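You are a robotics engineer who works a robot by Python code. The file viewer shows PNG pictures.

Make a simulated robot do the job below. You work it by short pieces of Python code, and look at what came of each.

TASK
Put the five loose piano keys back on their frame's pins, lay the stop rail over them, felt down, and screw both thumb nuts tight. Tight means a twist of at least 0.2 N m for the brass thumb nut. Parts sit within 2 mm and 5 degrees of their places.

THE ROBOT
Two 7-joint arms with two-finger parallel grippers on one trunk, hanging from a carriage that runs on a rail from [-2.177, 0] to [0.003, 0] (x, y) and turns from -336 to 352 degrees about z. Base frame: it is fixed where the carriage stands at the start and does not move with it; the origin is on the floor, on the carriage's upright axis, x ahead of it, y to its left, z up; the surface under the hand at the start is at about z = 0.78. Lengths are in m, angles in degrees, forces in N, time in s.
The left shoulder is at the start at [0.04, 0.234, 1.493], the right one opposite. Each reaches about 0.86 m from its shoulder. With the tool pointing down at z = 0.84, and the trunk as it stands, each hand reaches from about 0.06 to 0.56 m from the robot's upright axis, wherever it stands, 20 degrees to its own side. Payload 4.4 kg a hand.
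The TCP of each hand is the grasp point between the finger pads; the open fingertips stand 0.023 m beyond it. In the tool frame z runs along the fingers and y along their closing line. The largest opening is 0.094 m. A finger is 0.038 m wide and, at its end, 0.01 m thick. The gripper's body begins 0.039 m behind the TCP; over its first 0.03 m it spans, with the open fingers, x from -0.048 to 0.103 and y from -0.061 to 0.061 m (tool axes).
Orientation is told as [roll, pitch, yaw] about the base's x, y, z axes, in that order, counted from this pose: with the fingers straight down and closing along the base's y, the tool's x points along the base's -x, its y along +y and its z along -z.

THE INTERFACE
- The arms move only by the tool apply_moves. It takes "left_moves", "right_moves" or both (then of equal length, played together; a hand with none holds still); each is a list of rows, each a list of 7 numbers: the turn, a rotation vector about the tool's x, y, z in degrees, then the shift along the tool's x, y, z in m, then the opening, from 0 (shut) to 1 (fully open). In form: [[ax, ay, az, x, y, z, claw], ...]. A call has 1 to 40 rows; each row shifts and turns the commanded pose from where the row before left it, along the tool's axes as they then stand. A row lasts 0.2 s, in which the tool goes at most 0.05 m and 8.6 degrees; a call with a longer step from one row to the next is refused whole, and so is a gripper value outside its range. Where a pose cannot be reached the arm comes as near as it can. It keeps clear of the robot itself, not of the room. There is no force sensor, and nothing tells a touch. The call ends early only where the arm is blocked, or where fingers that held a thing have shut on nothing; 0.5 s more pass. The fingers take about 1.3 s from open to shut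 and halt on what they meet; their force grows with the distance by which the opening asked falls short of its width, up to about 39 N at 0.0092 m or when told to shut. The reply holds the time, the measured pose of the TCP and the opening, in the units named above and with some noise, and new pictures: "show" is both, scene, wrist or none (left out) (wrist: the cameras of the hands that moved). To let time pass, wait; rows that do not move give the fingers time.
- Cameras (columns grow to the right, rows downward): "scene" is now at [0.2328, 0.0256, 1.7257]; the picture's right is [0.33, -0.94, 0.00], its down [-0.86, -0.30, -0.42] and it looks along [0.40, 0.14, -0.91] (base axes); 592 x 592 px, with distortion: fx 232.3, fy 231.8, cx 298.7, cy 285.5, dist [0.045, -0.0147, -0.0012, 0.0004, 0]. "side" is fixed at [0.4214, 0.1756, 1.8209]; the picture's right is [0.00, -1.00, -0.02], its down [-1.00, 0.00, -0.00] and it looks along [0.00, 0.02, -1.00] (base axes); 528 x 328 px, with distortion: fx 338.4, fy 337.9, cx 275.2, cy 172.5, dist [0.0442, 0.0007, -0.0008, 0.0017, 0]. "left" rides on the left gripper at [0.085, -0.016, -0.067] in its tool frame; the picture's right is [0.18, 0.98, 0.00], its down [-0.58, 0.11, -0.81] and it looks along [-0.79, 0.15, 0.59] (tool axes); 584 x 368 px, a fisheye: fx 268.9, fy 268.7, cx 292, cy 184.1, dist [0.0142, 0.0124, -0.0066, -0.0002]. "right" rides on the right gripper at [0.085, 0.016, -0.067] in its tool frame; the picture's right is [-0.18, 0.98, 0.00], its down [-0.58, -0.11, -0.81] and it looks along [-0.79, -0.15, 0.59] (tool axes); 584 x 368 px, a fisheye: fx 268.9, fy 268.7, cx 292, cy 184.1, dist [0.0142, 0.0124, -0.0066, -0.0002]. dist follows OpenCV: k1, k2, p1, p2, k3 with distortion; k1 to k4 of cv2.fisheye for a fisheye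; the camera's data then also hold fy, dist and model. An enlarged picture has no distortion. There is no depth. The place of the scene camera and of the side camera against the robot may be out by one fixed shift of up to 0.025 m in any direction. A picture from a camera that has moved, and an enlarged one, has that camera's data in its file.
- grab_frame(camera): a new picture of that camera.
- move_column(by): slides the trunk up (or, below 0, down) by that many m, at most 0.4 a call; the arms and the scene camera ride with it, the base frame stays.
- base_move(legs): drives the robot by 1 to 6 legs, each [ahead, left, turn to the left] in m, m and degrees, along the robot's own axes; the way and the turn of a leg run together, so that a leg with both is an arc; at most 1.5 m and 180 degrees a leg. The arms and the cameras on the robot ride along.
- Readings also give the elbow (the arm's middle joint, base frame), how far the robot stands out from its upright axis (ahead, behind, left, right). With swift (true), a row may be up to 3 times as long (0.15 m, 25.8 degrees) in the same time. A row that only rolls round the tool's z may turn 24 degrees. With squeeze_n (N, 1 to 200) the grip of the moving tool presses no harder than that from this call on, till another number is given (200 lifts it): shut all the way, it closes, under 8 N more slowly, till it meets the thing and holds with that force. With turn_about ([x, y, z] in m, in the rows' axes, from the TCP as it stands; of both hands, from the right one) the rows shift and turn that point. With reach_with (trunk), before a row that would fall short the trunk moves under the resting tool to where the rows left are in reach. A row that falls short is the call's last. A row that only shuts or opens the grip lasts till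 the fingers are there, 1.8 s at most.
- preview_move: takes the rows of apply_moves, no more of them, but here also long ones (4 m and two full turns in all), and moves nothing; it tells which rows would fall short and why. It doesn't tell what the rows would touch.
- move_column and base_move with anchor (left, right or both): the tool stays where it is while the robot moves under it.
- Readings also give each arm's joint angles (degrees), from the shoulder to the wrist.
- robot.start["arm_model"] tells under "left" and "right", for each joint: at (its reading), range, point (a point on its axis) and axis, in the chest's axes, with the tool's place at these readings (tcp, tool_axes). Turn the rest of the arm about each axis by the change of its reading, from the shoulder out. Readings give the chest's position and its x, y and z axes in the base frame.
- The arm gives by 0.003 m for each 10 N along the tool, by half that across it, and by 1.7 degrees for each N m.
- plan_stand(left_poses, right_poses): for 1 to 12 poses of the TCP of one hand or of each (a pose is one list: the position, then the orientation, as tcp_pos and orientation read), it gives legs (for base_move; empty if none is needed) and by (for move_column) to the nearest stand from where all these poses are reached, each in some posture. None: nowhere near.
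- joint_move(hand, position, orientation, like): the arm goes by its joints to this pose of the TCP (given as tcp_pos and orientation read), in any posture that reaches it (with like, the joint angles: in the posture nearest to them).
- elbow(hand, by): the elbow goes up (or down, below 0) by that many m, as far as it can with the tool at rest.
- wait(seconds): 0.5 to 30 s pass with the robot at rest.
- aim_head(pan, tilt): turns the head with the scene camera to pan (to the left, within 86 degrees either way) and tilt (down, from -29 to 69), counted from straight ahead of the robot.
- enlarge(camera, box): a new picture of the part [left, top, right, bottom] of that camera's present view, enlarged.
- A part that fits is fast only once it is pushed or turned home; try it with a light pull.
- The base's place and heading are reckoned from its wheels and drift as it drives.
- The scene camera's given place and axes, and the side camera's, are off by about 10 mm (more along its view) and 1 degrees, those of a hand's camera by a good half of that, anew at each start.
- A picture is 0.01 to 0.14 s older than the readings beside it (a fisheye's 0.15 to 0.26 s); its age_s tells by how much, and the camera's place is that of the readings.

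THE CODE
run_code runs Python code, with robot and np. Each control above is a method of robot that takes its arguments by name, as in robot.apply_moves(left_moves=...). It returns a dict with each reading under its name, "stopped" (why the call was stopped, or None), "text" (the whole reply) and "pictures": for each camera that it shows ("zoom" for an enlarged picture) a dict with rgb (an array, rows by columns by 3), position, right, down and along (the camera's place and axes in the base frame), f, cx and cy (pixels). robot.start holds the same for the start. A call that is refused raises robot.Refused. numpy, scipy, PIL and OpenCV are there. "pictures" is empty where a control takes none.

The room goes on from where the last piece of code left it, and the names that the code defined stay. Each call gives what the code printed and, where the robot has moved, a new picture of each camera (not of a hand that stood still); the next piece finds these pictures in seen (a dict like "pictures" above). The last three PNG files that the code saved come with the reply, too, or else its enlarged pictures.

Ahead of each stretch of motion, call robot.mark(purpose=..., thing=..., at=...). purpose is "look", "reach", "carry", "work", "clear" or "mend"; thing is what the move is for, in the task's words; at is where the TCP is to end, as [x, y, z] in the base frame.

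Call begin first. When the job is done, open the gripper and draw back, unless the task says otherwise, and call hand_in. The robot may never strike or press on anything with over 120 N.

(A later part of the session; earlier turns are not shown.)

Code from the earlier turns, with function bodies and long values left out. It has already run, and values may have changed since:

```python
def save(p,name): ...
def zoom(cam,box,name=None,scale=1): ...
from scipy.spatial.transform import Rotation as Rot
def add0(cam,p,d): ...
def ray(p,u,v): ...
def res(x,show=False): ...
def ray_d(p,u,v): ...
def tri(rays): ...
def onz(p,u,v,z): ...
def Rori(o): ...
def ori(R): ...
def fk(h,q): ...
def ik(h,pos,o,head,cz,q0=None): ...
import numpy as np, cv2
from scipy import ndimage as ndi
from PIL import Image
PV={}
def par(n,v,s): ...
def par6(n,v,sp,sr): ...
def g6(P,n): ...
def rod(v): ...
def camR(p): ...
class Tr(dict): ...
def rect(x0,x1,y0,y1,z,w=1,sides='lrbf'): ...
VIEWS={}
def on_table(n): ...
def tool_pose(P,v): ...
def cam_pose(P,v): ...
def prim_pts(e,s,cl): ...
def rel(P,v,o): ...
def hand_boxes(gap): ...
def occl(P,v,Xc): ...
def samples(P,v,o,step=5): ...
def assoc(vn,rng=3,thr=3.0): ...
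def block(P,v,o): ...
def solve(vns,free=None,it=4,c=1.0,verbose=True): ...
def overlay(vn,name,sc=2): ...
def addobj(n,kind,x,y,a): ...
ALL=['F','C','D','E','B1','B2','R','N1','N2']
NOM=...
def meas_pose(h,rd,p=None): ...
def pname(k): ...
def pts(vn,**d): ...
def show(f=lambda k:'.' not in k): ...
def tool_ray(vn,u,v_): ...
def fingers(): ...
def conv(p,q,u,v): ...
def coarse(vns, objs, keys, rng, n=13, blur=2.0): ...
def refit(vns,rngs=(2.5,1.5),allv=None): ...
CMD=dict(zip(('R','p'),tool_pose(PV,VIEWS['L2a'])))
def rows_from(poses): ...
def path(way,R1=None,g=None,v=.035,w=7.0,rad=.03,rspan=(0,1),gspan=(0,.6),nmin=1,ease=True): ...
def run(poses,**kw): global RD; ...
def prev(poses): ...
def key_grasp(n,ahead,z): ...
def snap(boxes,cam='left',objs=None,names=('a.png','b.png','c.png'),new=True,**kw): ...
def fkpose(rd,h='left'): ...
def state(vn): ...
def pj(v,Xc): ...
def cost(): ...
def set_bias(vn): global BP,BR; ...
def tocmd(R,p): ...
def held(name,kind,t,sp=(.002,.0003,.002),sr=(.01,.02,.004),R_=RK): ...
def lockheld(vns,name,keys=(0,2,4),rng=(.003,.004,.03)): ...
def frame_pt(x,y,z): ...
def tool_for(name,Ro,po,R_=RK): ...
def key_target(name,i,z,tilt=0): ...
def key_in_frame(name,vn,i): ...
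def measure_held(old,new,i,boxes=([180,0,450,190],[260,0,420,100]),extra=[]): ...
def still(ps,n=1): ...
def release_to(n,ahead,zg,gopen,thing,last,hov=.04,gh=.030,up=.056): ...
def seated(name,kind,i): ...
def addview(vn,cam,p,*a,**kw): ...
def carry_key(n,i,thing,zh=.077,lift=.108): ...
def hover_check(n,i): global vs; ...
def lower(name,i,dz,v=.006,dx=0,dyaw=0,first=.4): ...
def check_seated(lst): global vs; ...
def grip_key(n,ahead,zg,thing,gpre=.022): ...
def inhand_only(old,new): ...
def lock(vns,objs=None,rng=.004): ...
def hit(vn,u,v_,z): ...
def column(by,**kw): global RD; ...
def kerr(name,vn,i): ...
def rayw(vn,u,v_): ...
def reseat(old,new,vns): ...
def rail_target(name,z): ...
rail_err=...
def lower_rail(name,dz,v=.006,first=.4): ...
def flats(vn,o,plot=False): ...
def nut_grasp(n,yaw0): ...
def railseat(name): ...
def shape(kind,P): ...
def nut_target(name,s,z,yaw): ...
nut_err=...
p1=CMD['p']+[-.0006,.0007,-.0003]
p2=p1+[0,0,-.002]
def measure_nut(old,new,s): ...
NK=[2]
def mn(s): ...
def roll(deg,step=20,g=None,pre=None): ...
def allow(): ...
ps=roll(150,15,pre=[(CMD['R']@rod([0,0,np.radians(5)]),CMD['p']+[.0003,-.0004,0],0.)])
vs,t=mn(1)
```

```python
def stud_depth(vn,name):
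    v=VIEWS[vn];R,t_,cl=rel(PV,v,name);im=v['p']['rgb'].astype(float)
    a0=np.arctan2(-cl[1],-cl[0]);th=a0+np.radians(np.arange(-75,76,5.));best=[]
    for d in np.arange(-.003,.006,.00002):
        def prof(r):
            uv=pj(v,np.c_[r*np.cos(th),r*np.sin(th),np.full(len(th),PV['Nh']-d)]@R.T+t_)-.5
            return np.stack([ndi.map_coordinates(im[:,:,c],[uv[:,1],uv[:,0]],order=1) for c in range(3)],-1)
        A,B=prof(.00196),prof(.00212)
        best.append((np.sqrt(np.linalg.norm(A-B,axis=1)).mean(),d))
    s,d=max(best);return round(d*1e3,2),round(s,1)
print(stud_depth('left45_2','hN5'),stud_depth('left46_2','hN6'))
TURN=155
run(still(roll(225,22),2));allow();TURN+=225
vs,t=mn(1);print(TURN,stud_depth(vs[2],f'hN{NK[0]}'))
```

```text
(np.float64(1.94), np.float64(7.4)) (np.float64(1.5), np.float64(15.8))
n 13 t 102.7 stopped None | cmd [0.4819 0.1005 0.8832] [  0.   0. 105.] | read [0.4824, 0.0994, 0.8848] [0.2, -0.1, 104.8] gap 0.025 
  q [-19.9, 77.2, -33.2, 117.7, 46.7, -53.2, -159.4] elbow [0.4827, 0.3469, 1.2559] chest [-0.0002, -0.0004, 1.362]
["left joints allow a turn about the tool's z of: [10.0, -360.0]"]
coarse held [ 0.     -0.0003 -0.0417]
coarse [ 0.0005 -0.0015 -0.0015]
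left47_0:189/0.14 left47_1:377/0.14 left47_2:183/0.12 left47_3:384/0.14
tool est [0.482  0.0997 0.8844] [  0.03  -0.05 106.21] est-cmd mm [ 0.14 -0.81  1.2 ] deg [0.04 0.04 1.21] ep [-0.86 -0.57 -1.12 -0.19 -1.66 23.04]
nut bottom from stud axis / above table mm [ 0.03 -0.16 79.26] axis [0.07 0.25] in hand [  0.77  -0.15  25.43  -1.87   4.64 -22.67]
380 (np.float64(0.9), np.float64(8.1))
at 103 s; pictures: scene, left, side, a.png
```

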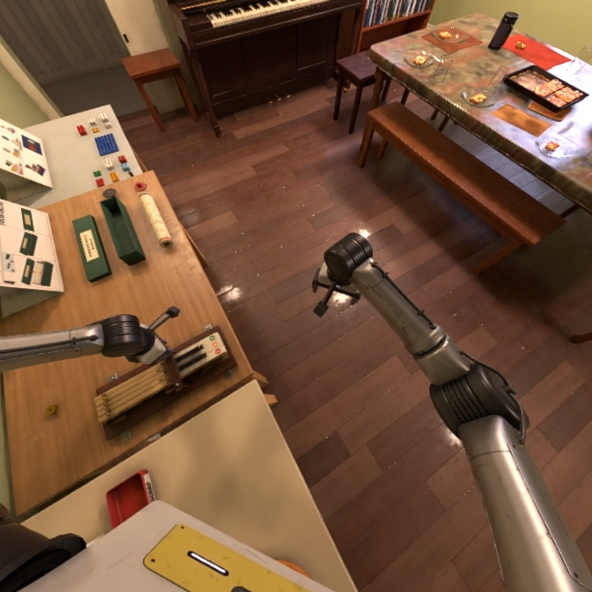

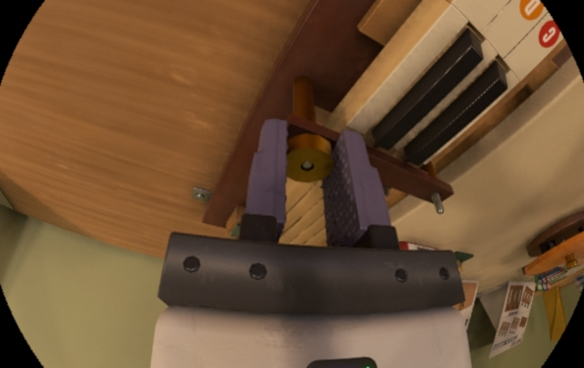

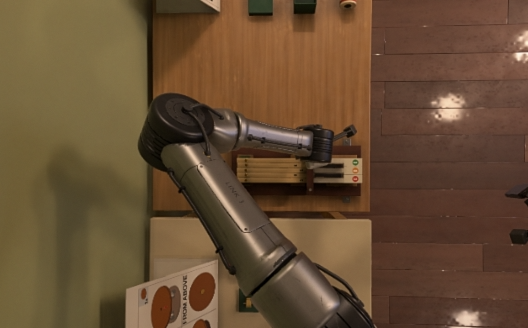

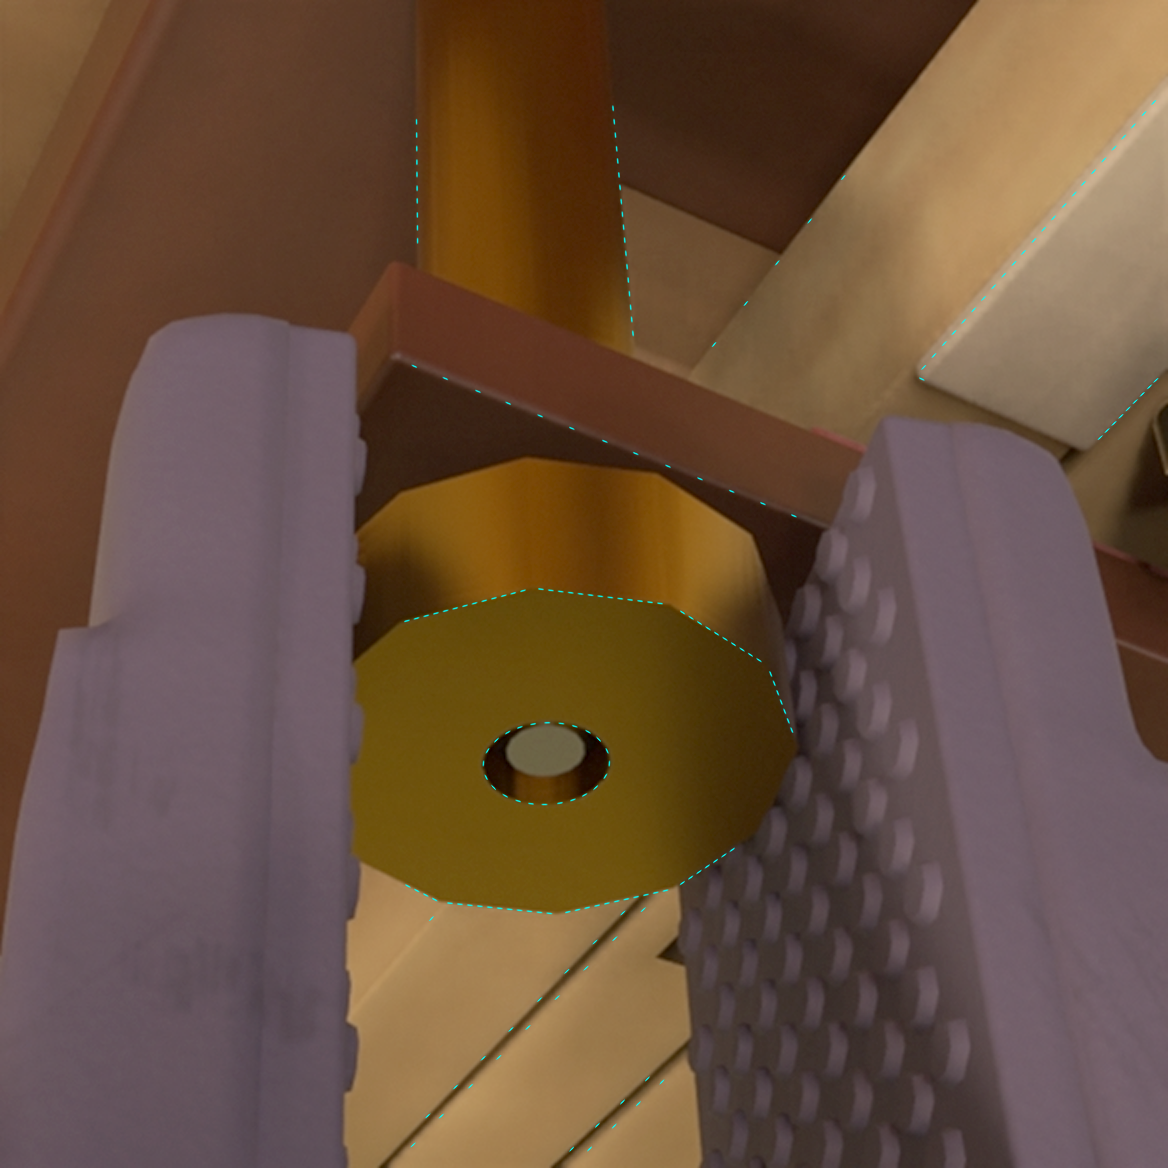

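```python
def regrip(back,dz=0,dxy=(0,0)):
    R,p=CMD['R'],CMD['p'];go=.034/.094
    ps=[(R,p,go),(R@rod([0,0,np.radians(-8)]),p+[dxy[0],dxy[1],dz],go)]
    ps=roll(-(back-16),23.9,g=go,pre=ps);ps=roll(-8,g=go,pre=ps)
    run(ps+[ps[-1],(ps[-1][0],ps[-1][1],0.)])
def stroke(deg,step=22):
    ps=roll(8,g=0.);ps=roll(deg-16,step,g=0.,pre=ps);ps=roll(8,g=0.,pre=ps);run(still(ps))
regrip(360);vs,t=mn(1);print(stud_depth(vs[2],f'hN{NK[0]}'))
assert RD['stopped'] is None and .0245<RD['left_finger_gap']<.0257
stroke(360);TURN+=360;vs,t=mn(1);print(TURN,stud_depth(vs[2],f'hN{NK[0]}'))
```

```text
n 20 t 108.0 stopped None | cmd [0.4819 0.1005 0.8832] [  0.   0. 105.] | read [0.4826, 0.0989, 0.8848] [0.2, 0.0, 104.7] gap 0.0251 
  q [-8.7, -8.4, 46.8, 117.8, 0.7, -105.9, 109.0] elbow [0.1615, 0.1228, 0.9868] chest [-0.0003, 0.0012, 1.3615]
coarse held [-0.0005  0.      0.    ]
coarse [-0.0005 -0.0005 -0.001 ]
left48_0:190/0.11 left48_1:387/0.13 left48_2:183/0.10 left48_3:374/0.16
tool est [0.4821 0.0993 0.8843] [  0.1    0.13 104.76] est-cmd mm [ 0.24 -1.15  1.02] deg [-0.15  0.07 -0.24] ep [-0.25 -0.39 -0.88 -2.54 -0.82 -0.26]
nut bottom from stud axis / above table mm [-0.03 -0.1  79.17] axis [0.13 0.33] in hand [  0.26  -0.15  25.34  -1.96   2.69 -26.33]
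(np.float64(0.9), np.float64(7.7))
n 19 t 112.0 stopped None | cmd [0.4819 0.1005 0.8832] [  0.   0. 105.] | read [0.4817, 0.0984, 0.8827] [0.2, -0.1, 104.8] gap 0.0251 
  q [-19.4, 77.2, -33.8, 117.5, 46.8, -53.1, -159.5] elbow [0.4884, 0.3481, 1.2573] chest [-0.0003, 0.0009, 1.3619]
coarse held [-0.0002 -0.0002  0.    ]
coarse [ 0.003  -0.003  -0.0025]
left49_0:102/0.22 left49_1:228/0.30 left49_2:157/0.12 left49_3:234/0.45
tool est [0.4848 0.0968 0.8827] [ -0.05  -0.78 106.39] est-cmd mm [ 2.9  -3.67 -0.5 ] deg [0.77 0.16 1.39] ep [ 2.1  -1.89 -0.83 12.28  0.6  27.32]
nut bottom from stud axis / above table mm [ 2.57 -2.1  77.85] axis [ 0.14 -0.48] in hand [  0.14  -0.17  25.14  -1.05   4.9  -48.46]
740 (np.float64(-0.06), np.float64(7.7))
at 112 s; pictures: scene, side, a.png
```

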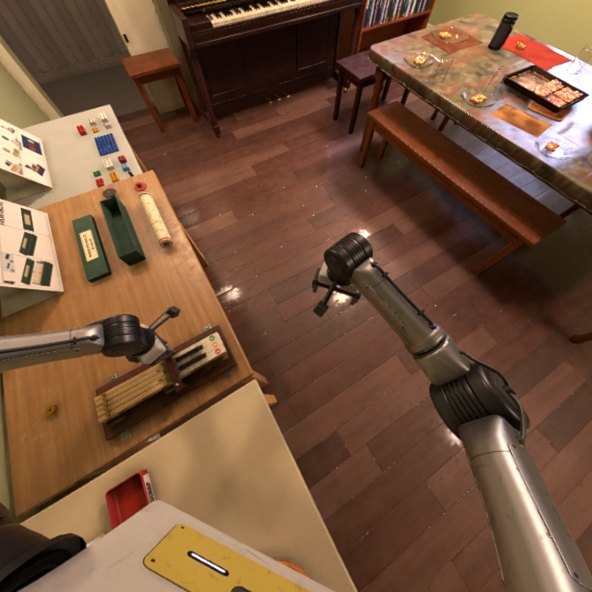

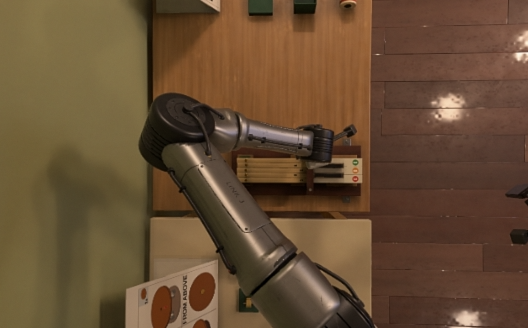

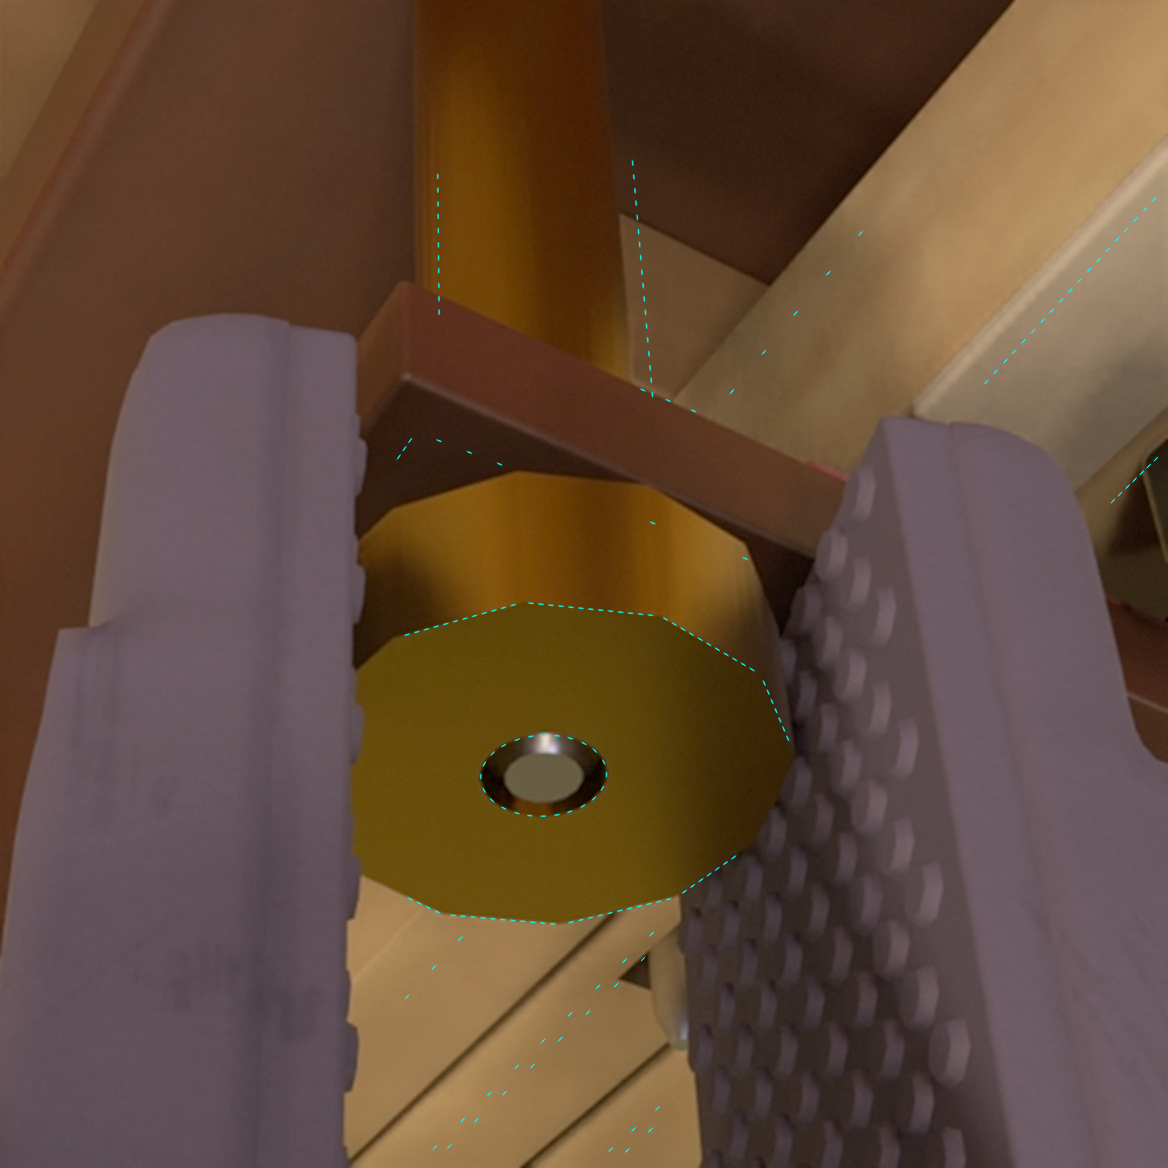

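```python
def dropviews(e0):
    for vn in [n for n in VIEWS if n.startswith('left') and int(n[4:].split('_')[0])>=e0]: VIEWS.pop(vn)
def stroke(deg,step=22):
    ps=roll(8,g=0.);ps=roll(deg-16,step,g=0.,pre=ps);ps=roll(8,g=0.,pre=ps);run(still(ps,2))
def mnd(s):
    global vs,t
    dropviews(46);vs,t=mn(s);d=stud_depth(vs[2],f'hN{NK[0]}');print('TURN',TURN,'stud depth',d,'slip deg',round(np.degrees(PV[f'hN{NK[0]}.5']),2));return d[0]
regrip(360,dz=-.0008)
assert RD['stopped'] is None and .0245<RD['left_finger_gap']<.026
stroke(360);TURN+=360;mnd(1)
```

```text
n 20 t 117.6 stopped None | cmd [0.4819 0.1005 0.8824] [  0.   0. 105.] | read [0.4822, 0.0999, 0.8827] [0.1, 0.0, 104.8] gap 0.0252 
  q [-9.5, -7.8, 46.0, 117.6, 1.5, -105.4, 110.1] elbow [0.1638, 0.1272, 0.9904] chest [0.0006, -0.0003, 1.3607]
n 20 t 121.8 stopped None | cmd [0.4819 0.1005 0.8824] [  0.   0. 105.] | read [0.4827, 0.0986, 0.8822] [0.0, -0.2, 104.5] gap 0.0236 
  q [-18.8, 77.1, -34.5, 117.4, 46.5, -53.1, -159.5] elbow [0.483, 0.3467, 1.2598] chest [0.0008, -0.0006, 1.3608]
coarse held [-0.0007  0.0007  0.1667]
coarse [-0.0005 -0.001  -0.0005]
left50_0:174/0.14 left50_1:376/0.13 left50_2:165/0.13 left50_3:372/0.16
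tool est [0.4821 0.0992 0.8822] [  0.02  -0.03 104.84] est-cmd mm [ 0.24 -1.31 -0.25] deg [ 0.03  0.03 -0.16] ep [-0.55 -0.68 -0.22 -2.87  0.71  5.17]
nut bottom from stud axis / above table mm [-0.04 -0.1  77.23] axis [0.06 0.33] in hand [  0.17  -0.15  25.2   -1.68   6.02 139.96]
TURN 1100 stud depth (np.float64(-1.0), np.float64(7.2)) slip deg 8.02
at 122 s; pictures: scene, side, a.png
```

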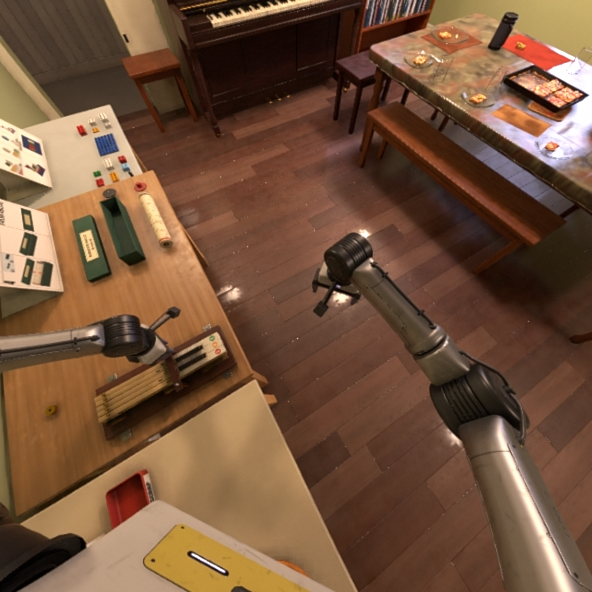

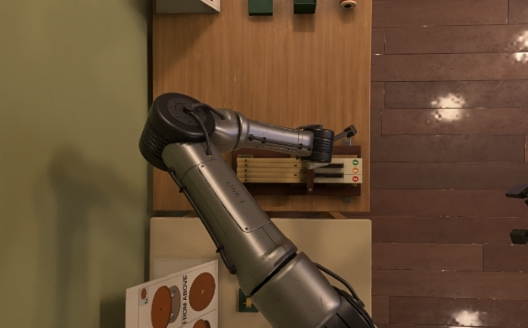

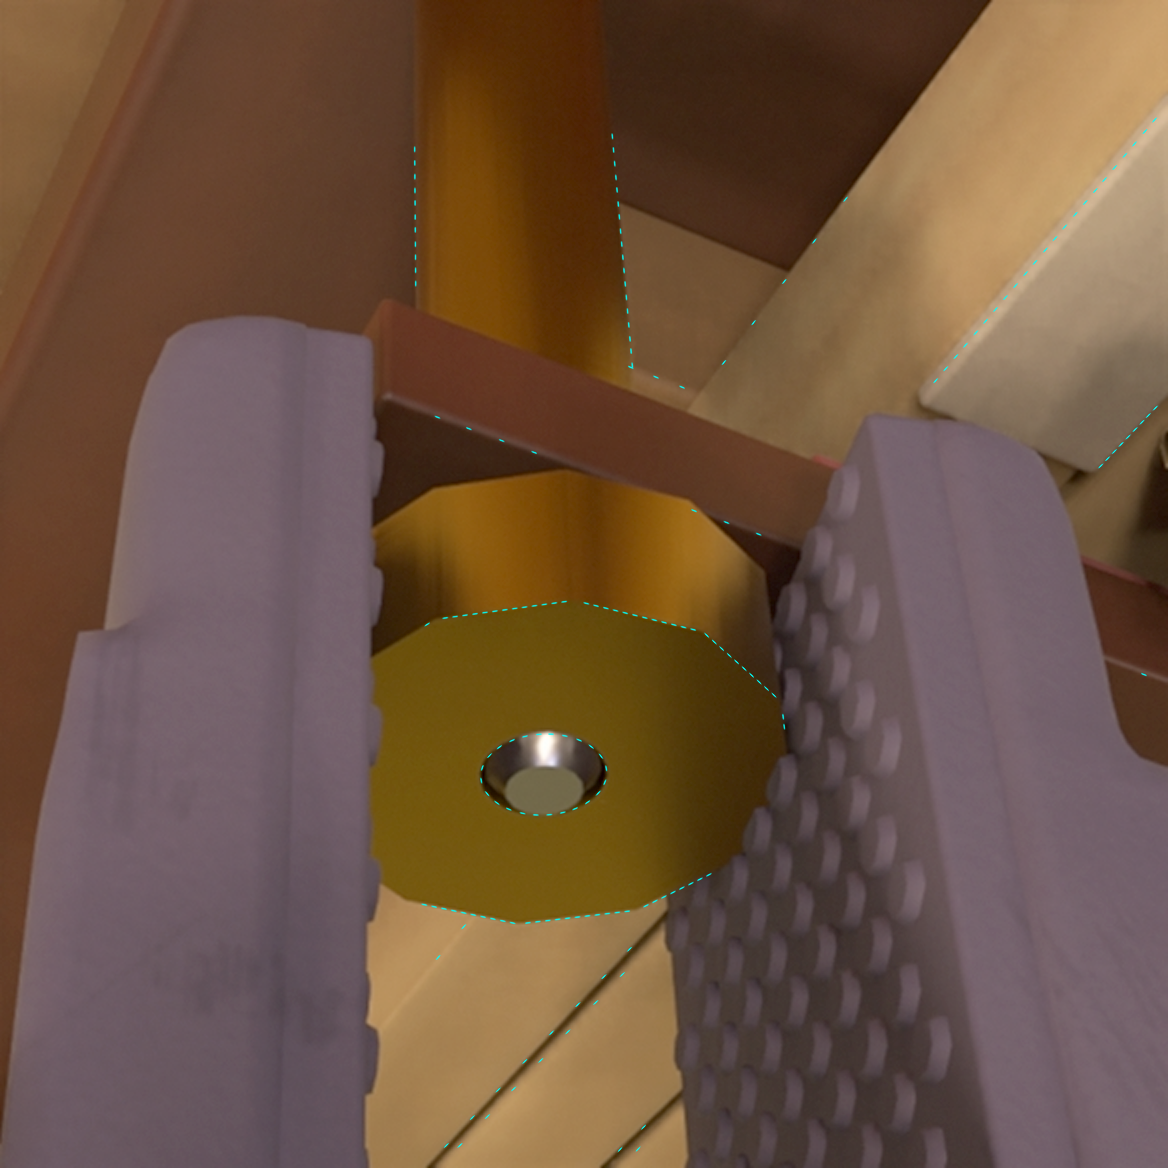

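```python
ALL.remove('sR');railseat('sR2')
for j in range(6): PV[f'sR2.{j}']=PV[f'sR.{j}']
for vn in vs: VIEWS[vn]['objs']=[o if o!='sR' else 'sR2' for o in VIEWS[vn]['objs']]
v2=snap([[385,150,470,235]],objs=ALL,names=None,new=False)
vc=snap([[125,310,223,408]],cam='scene',new=False,names=('b.png',),objs=ALL);lock(vc)
vd=snap([[280,150,368,205]],cam='side',new=False,names=None,objs=ALL)
ep='ep'+VIEWS[vs[0]]['ep']+'.'
for r_ in(4,2,1.5):
    for vn in vs+v2+vc+vd: assoc(vn,r_)
    solve(vs+v2+vc+vd,free=lambda k:k.startswith((ep,'sR2','eps50')),verbose=r_<2)
rail_err('sR',vs[0]);rail_err('sR2',vs[0]);print('rail top',PV['zsh']-.002+PV['Rh']+PV['sR2.2'],'Rh',PV['Rh'])
overlay(v2[0],'a.png');Image.fromarray(VIEWS[vs[2]]['p']['rgb']).resize((1168,1168),Image.BICUBIC).save('c.png')
print(RD['text'])
```

```text
left50_0:175/0.14 left50_1:376/0.14 left50_2:166/0.12 left50_3:372/0.14 left50_5:226/0.12 scene50_0:667/0.11 side50_0:521/0.20
hole 1 [-0.45 -0.07  0.31] hole -1 [-0.35  0.2   0.38] rot [-0.29 -0.04  0.14] [-0.4   0.06  0.35 -5.1  -0.63  2.51]
hole 1 [-0.68  0.11  0.2 ] hole -1 [-0.58  0.17  0.42] rot [-0.44 -0.11  0.03] [-0.63  0.13  0.31 -7.69 -1.99  0.55]
rail top 0.07592556234058048 Rh 0.009768557876777276
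time_s: 121.8
left_tcp_pos: [0.4827, 0.0986, 0.8822]
left_orientation: [0.0, -0.2, 104.5]
left_finger_gap: 0.0236
left_joint angles: [-18.8, 77.1, -34.5, 117.4, 46.5, -53.1, -159.5]
left_elbow: [0.483, 0.3467, 1.2598]
right_tcp_pos: [0.3401, -0.3903, 1.0114]
right_orientation: [0.0, 0.0, -51.3]
right_finger_gap: 0.0941
right_joint angles: [50.4, 6.3, -62.9, 81.0, 46.9, -100.7, 60.6]
right_elbow: [0.0143, -0.4185, 1.134]
left joints allow a turn about the tool's z of: [10.0, -360.0]
trunk travel left (down, up): [-0.498, 0.272]
robot x, y, heading: [-0.0022, -0.0008, -51.3]
stands out: [0.57, 0.094, 0.672, 0.324]
chest position: [0.0008, -0.0006, 1.3608]
chest axes: [[0.6241, -0.7814, 0.0004], [0.7814, 0.6241, 0.0], [-0.0002, 0.0003, 1.0]]
head pan, tilt: [19.3, 65.1]
at 122 s; pictures: b.png, a.png, c.png
```

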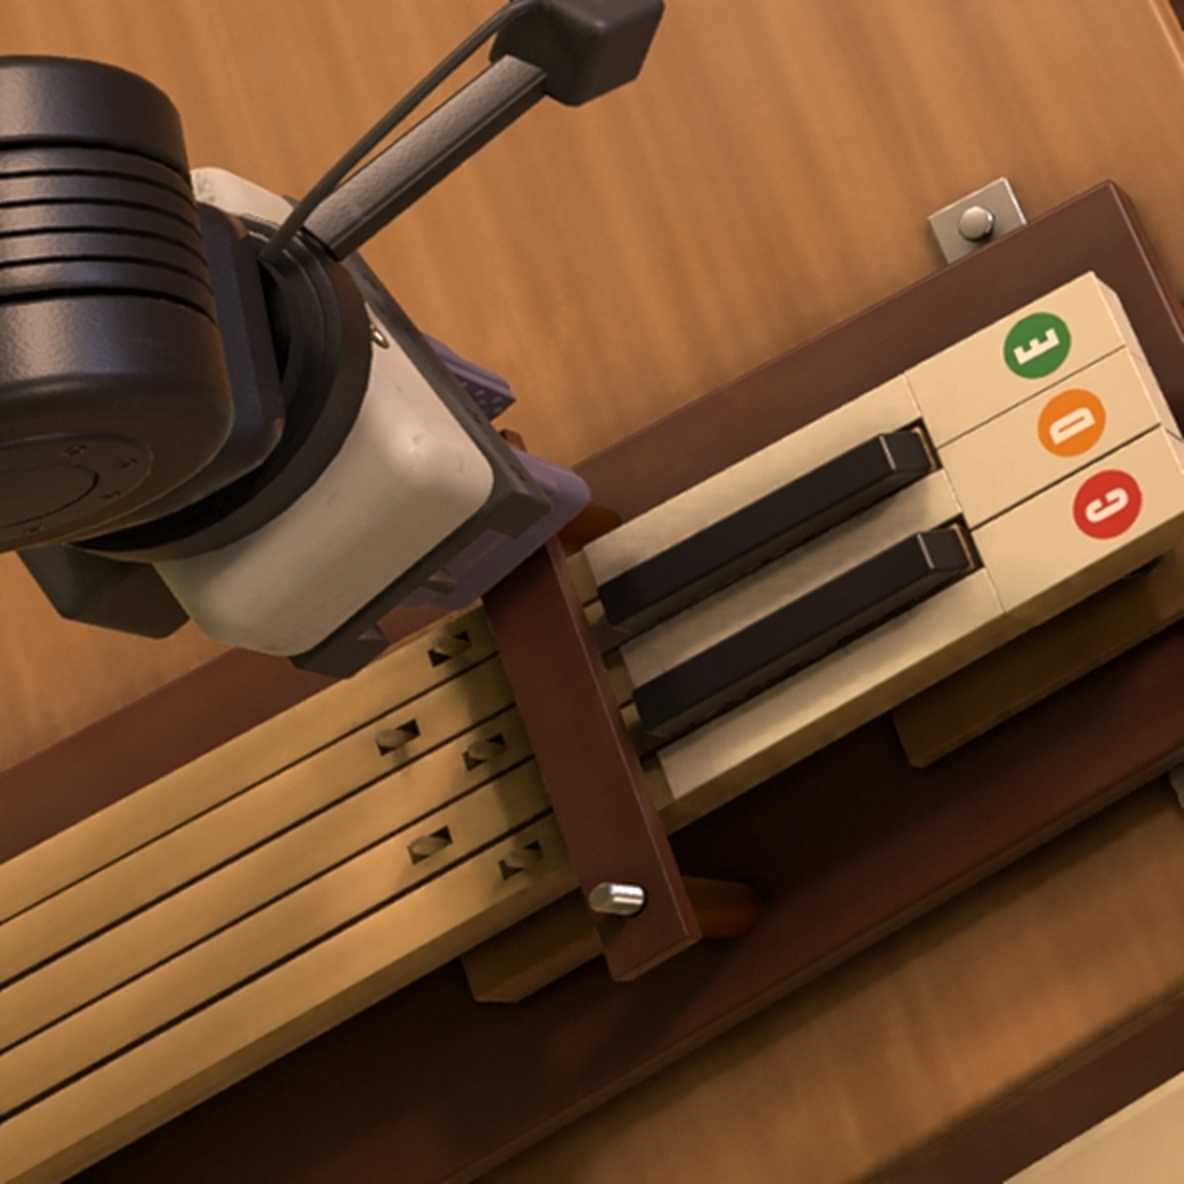

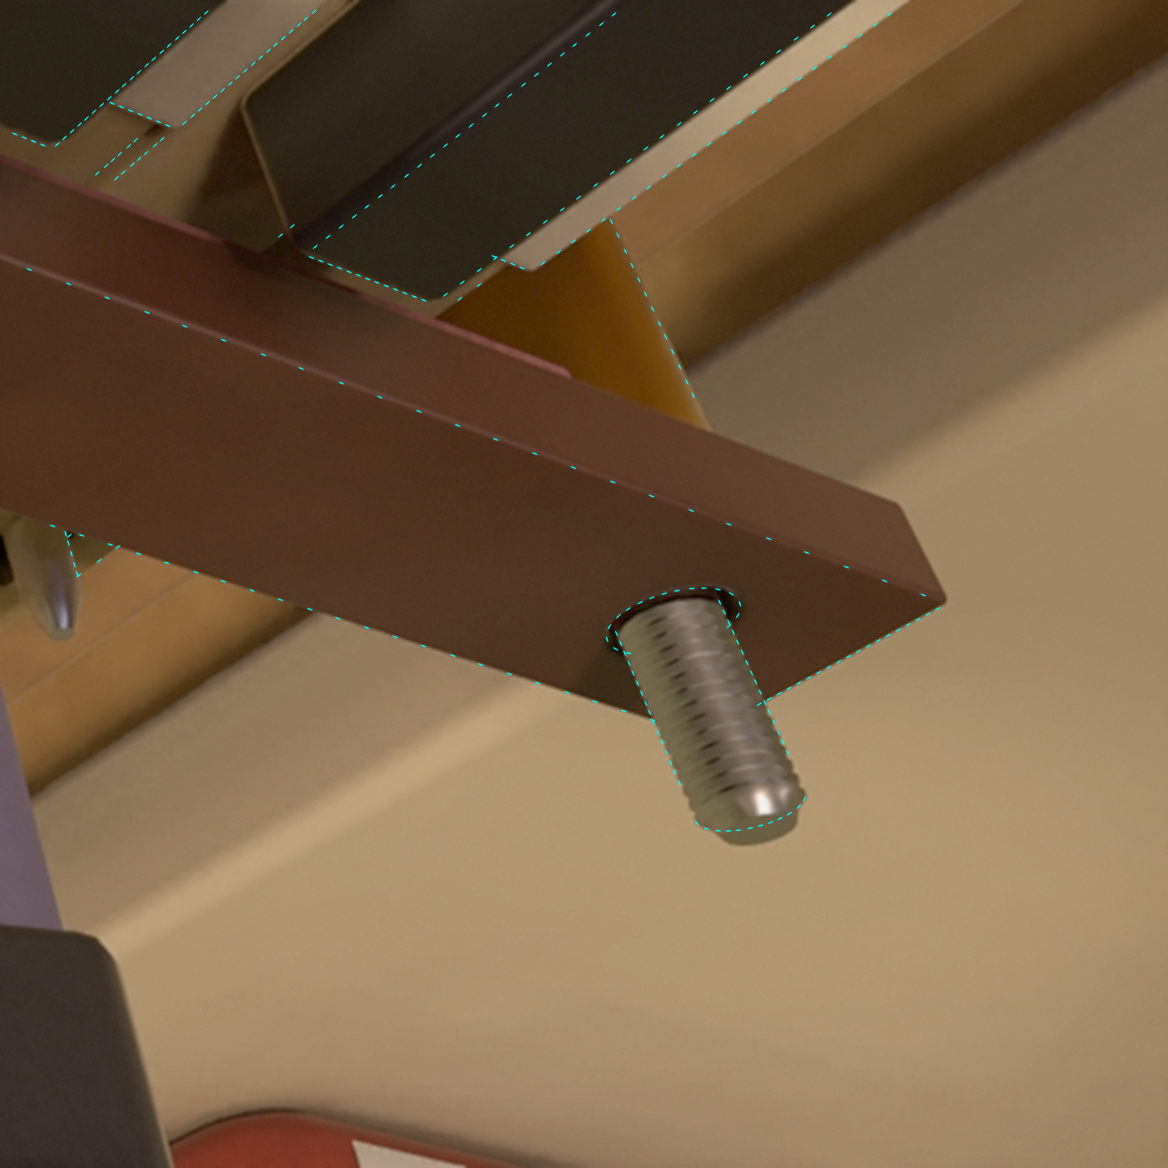

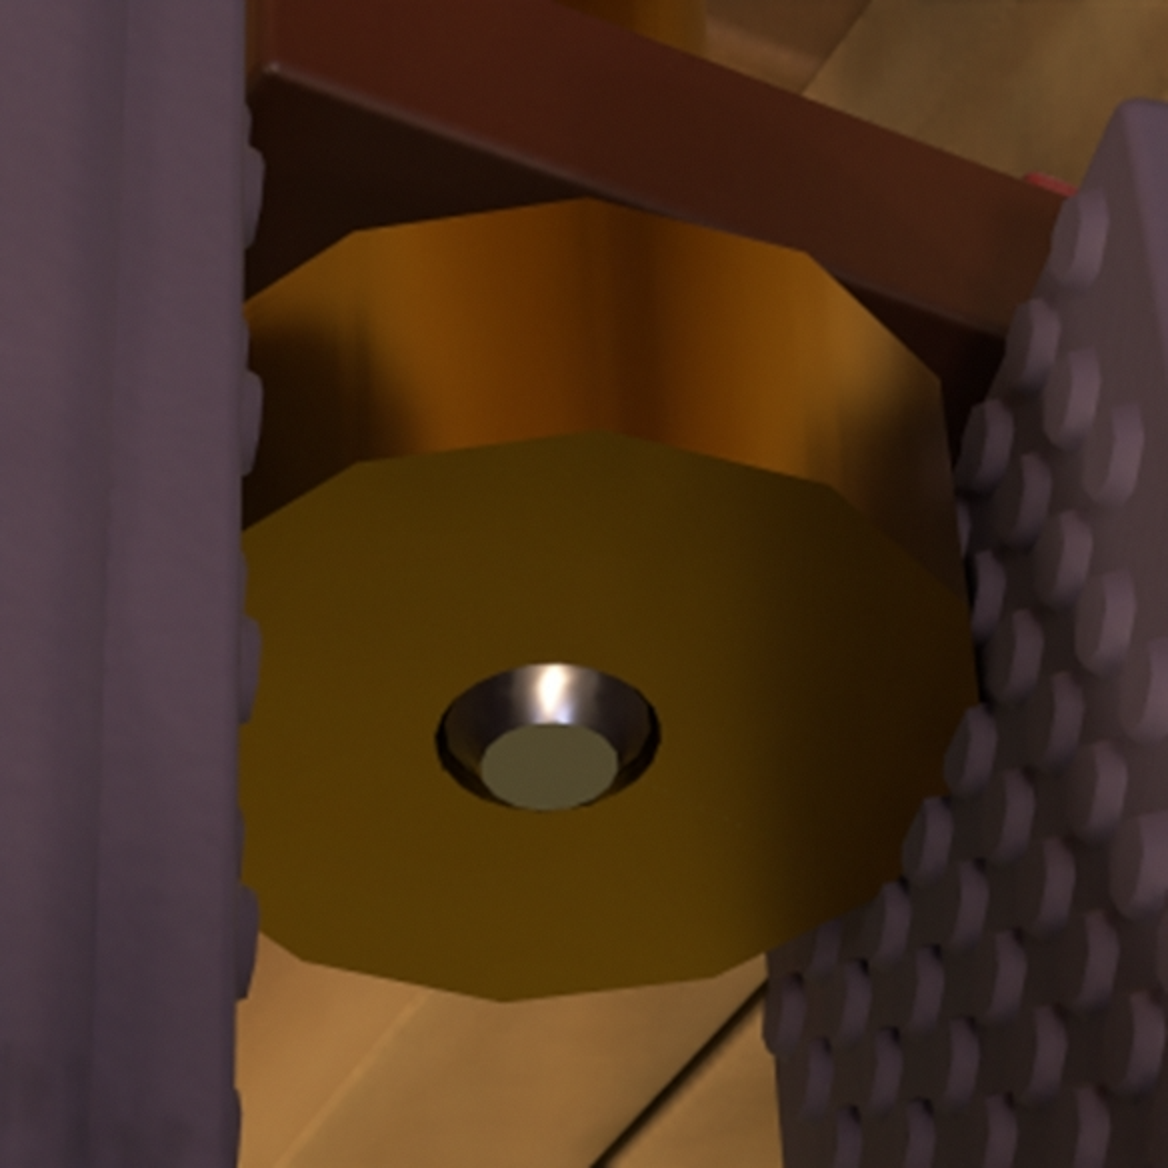

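```python
for vn in vc+vd: VIEWS.pop(vn)
regrip(352,dz=-.0008);mnd(1)
assert RD['stopped'] is None and .023<RD['left_finger_gap']<.026
stroke(100,15);TURN+=100;mnd(1)
```

```text
n 20 t 127.2 stopped None | cmd [0.4819 0.1005 0.8816] [ 0.  0. 97.] | read [0.4813, 0.1, 0.8823] [0.1, 0.0, 96.8] gap 0.0239 
  q [-11.4, -5.7, 43.7, 117.5, 4.1, -105.3, 105.3] elbow [0.1628, 0.1456, 0.9909] chest [0.0006, -0.0003, 1.3604]
coarse held [ 0.0008  0.0007 -0.125 ]
coarse [-0.0005  0.0005 -0.0015]
left51_0:201/0.14 left51_1:386/0.13 left51_2:160/0.13 left51_3:333/0.16
tool est [0.482  0.1002 0.8827] [ 0.1   0.21 96.86] est-cmd mm [ 0.16 -0.28  1.02] deg [-0.23  0.07 -0.14] ep [ 0.31 -0.06 -0.55 -2.61  0.3   0.53]
nut bottom from stud axis / above table mm [-0.07 -0.01 77.14] axis [0.13 0.35] in hand [ 0.98 -0.15 25.77 -1.31  2.12  3.64]
TURN 1100 stud depth (np.float64(-1.0), np.float64(7.0)) slip deg 0.21
n 10 t 129.5 stopped None | cmd [0.4819 0.1005 0.8816] [ 0.  0. -3.] | read [0.4831, 0.0984, 0.883] [-0.1, 0.1, -3.5] gap 0.0236 
  q [-28.6, 21.7, 21.0, 117.4, 28.5, -94.7, 40.6] elbow [0.2349, 0.3134, 1.0439] chest [0.0009, -0.0004, 1.3603]
coarse held [-0.001   0.0002  0.0833]
coarse [-0.001 -0.001  0.   ]
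left52_0:211/0.24 left52_1:573/0.15 left52_2:156/0.14 left52_3:328/0.12 left52_4:200/0.19
tool est [0.4821 0.0993 0.8828] [-0.25 -0.2  -3.27] est-cmd mm [ 0.26 -1.17  1.14] deg [-0.26 -0.18 -0.27] ep [-0.76 -0.17 -0.66 -3.03 -5.31  4.2 ]
nut bottom from stud axis / above table mm [-0.49 -0.11 77.43] axis [ 0.11 -0.02] in hand [  0.36  -0.17  25.6   -4.31   5.56 106.06]
TURN 1200 stud depth (np.float64(-1.3), np.float64(10.5)) slip deg 6.08
at 129 s; pictures: scene, left, side, a.png
```

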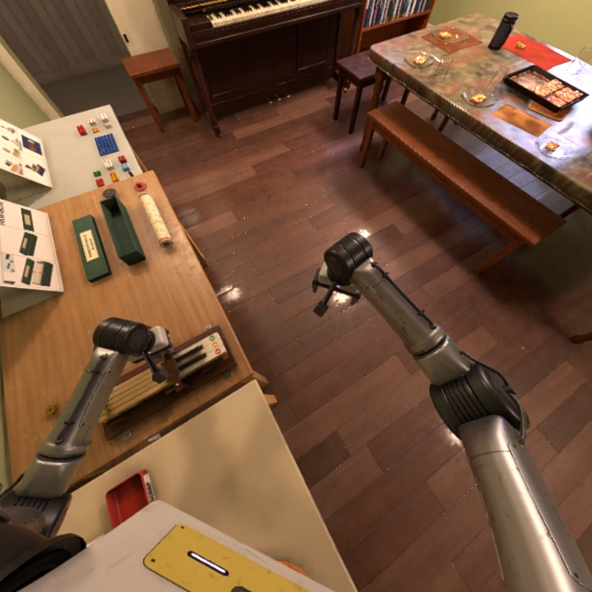

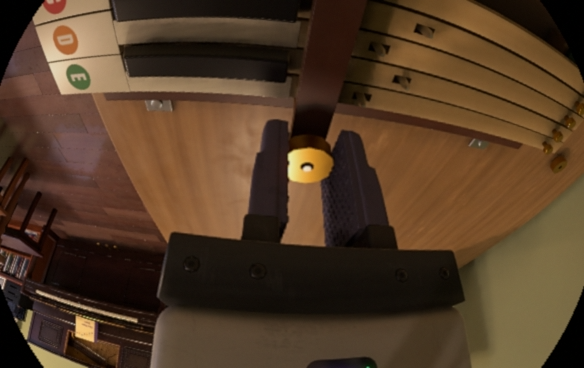

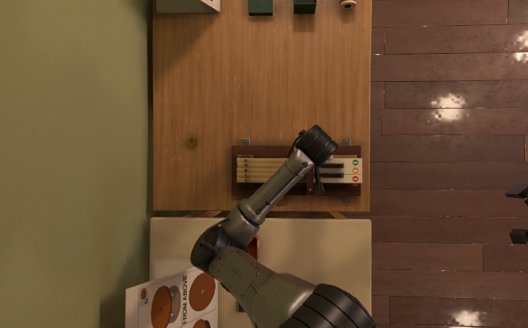

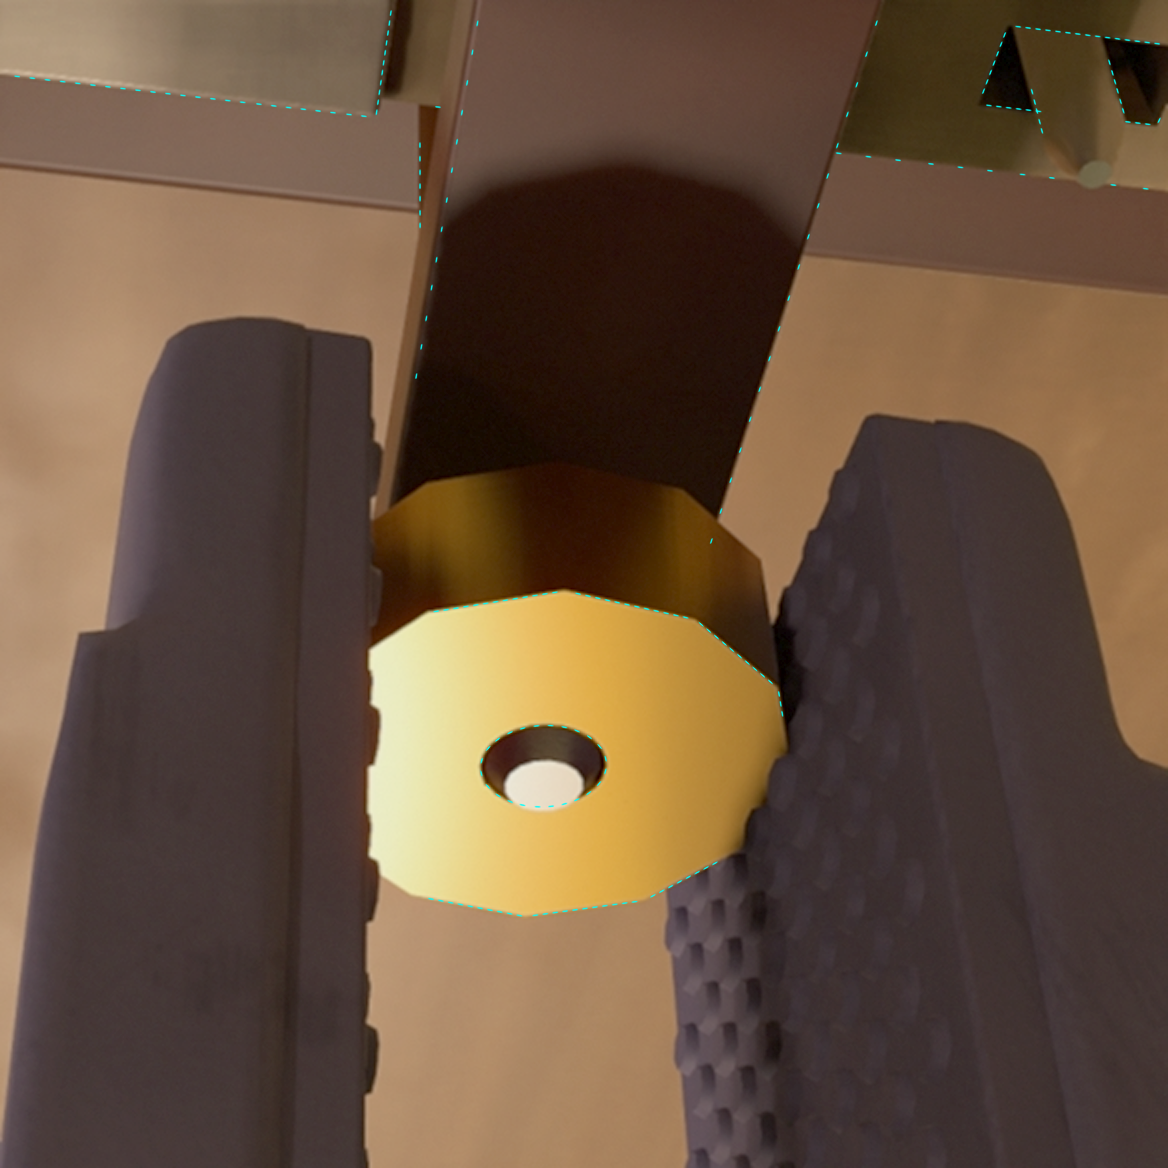

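```python
def lag():
    R1=Rori(RD['left_orientation']);R2=fkpose(RD)[0];R3=camR(VIEWS[vs[0]]['p'])@NOM['left'][0].T
    l=[round(float(np.degrees(Rot.from_matrix(R@CMD['R'].T).as_rotvec()[2])),2) for R in(R1,R2,R3)];print('yaw lag',l,'gap',RD['left_finger_gap']);return np.mean(l)
lag()
stroke(200,20);TURN+=200;mnd(1);lag();allow()
```

```text
yaw lag [-0.5, -0.57, -0.53] gap 0.0236
n 14 t 132.3 stopped None | cmd [0.4819 0.1005 0.8816] [  0.   0. 157.] | read [0.4823, 0.0984, 0.8821] [0.0, -0.2, 156.8] gap 0.0235 
  q [-26.4, 74.0, -24.4, 117.3, 46.9, -55.9, -110.9] elbow [0.471, 0.3563, 1.2433] chest [-0.0017, -0.0007, 1.3605]
coarse held [ 0.0002 -0.0002  0.    ]
coarse [ 0.     0.    -0.001]
left53_0:169/0.19 left53_1:454/0.19 left53_2:148/0.14 left53_3:331/0.21 left53_4:276/0.14
tool est [0.4824 0.099  0.8822] [ -0.01  -0.04 157.18] est-cmd mm [ 0.51 -1.5   0.52] deg [0.02 0.04 0.18] ep [-0.14  0.39 -0.66 -1.44 -2.12  5.15]
nut bottom from stud axis / above table mm [ 0.54 -0.14 76.94] axis [-0.38  0.19] in hand [  0.46  -0.22  25.47  -0.19   8.18 113.09]
TURN 1400 stud depth (np.float64(-1.84), np.float64(4.1)) slip deg 6.48
yaw lag [-0.2, -0.09, -0.03] gap 0.0235
["left joints allow a turn about the tool's z of: [70.0, -340.0]"]
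at 132 s; pictures: scene, left, side, a.png
```

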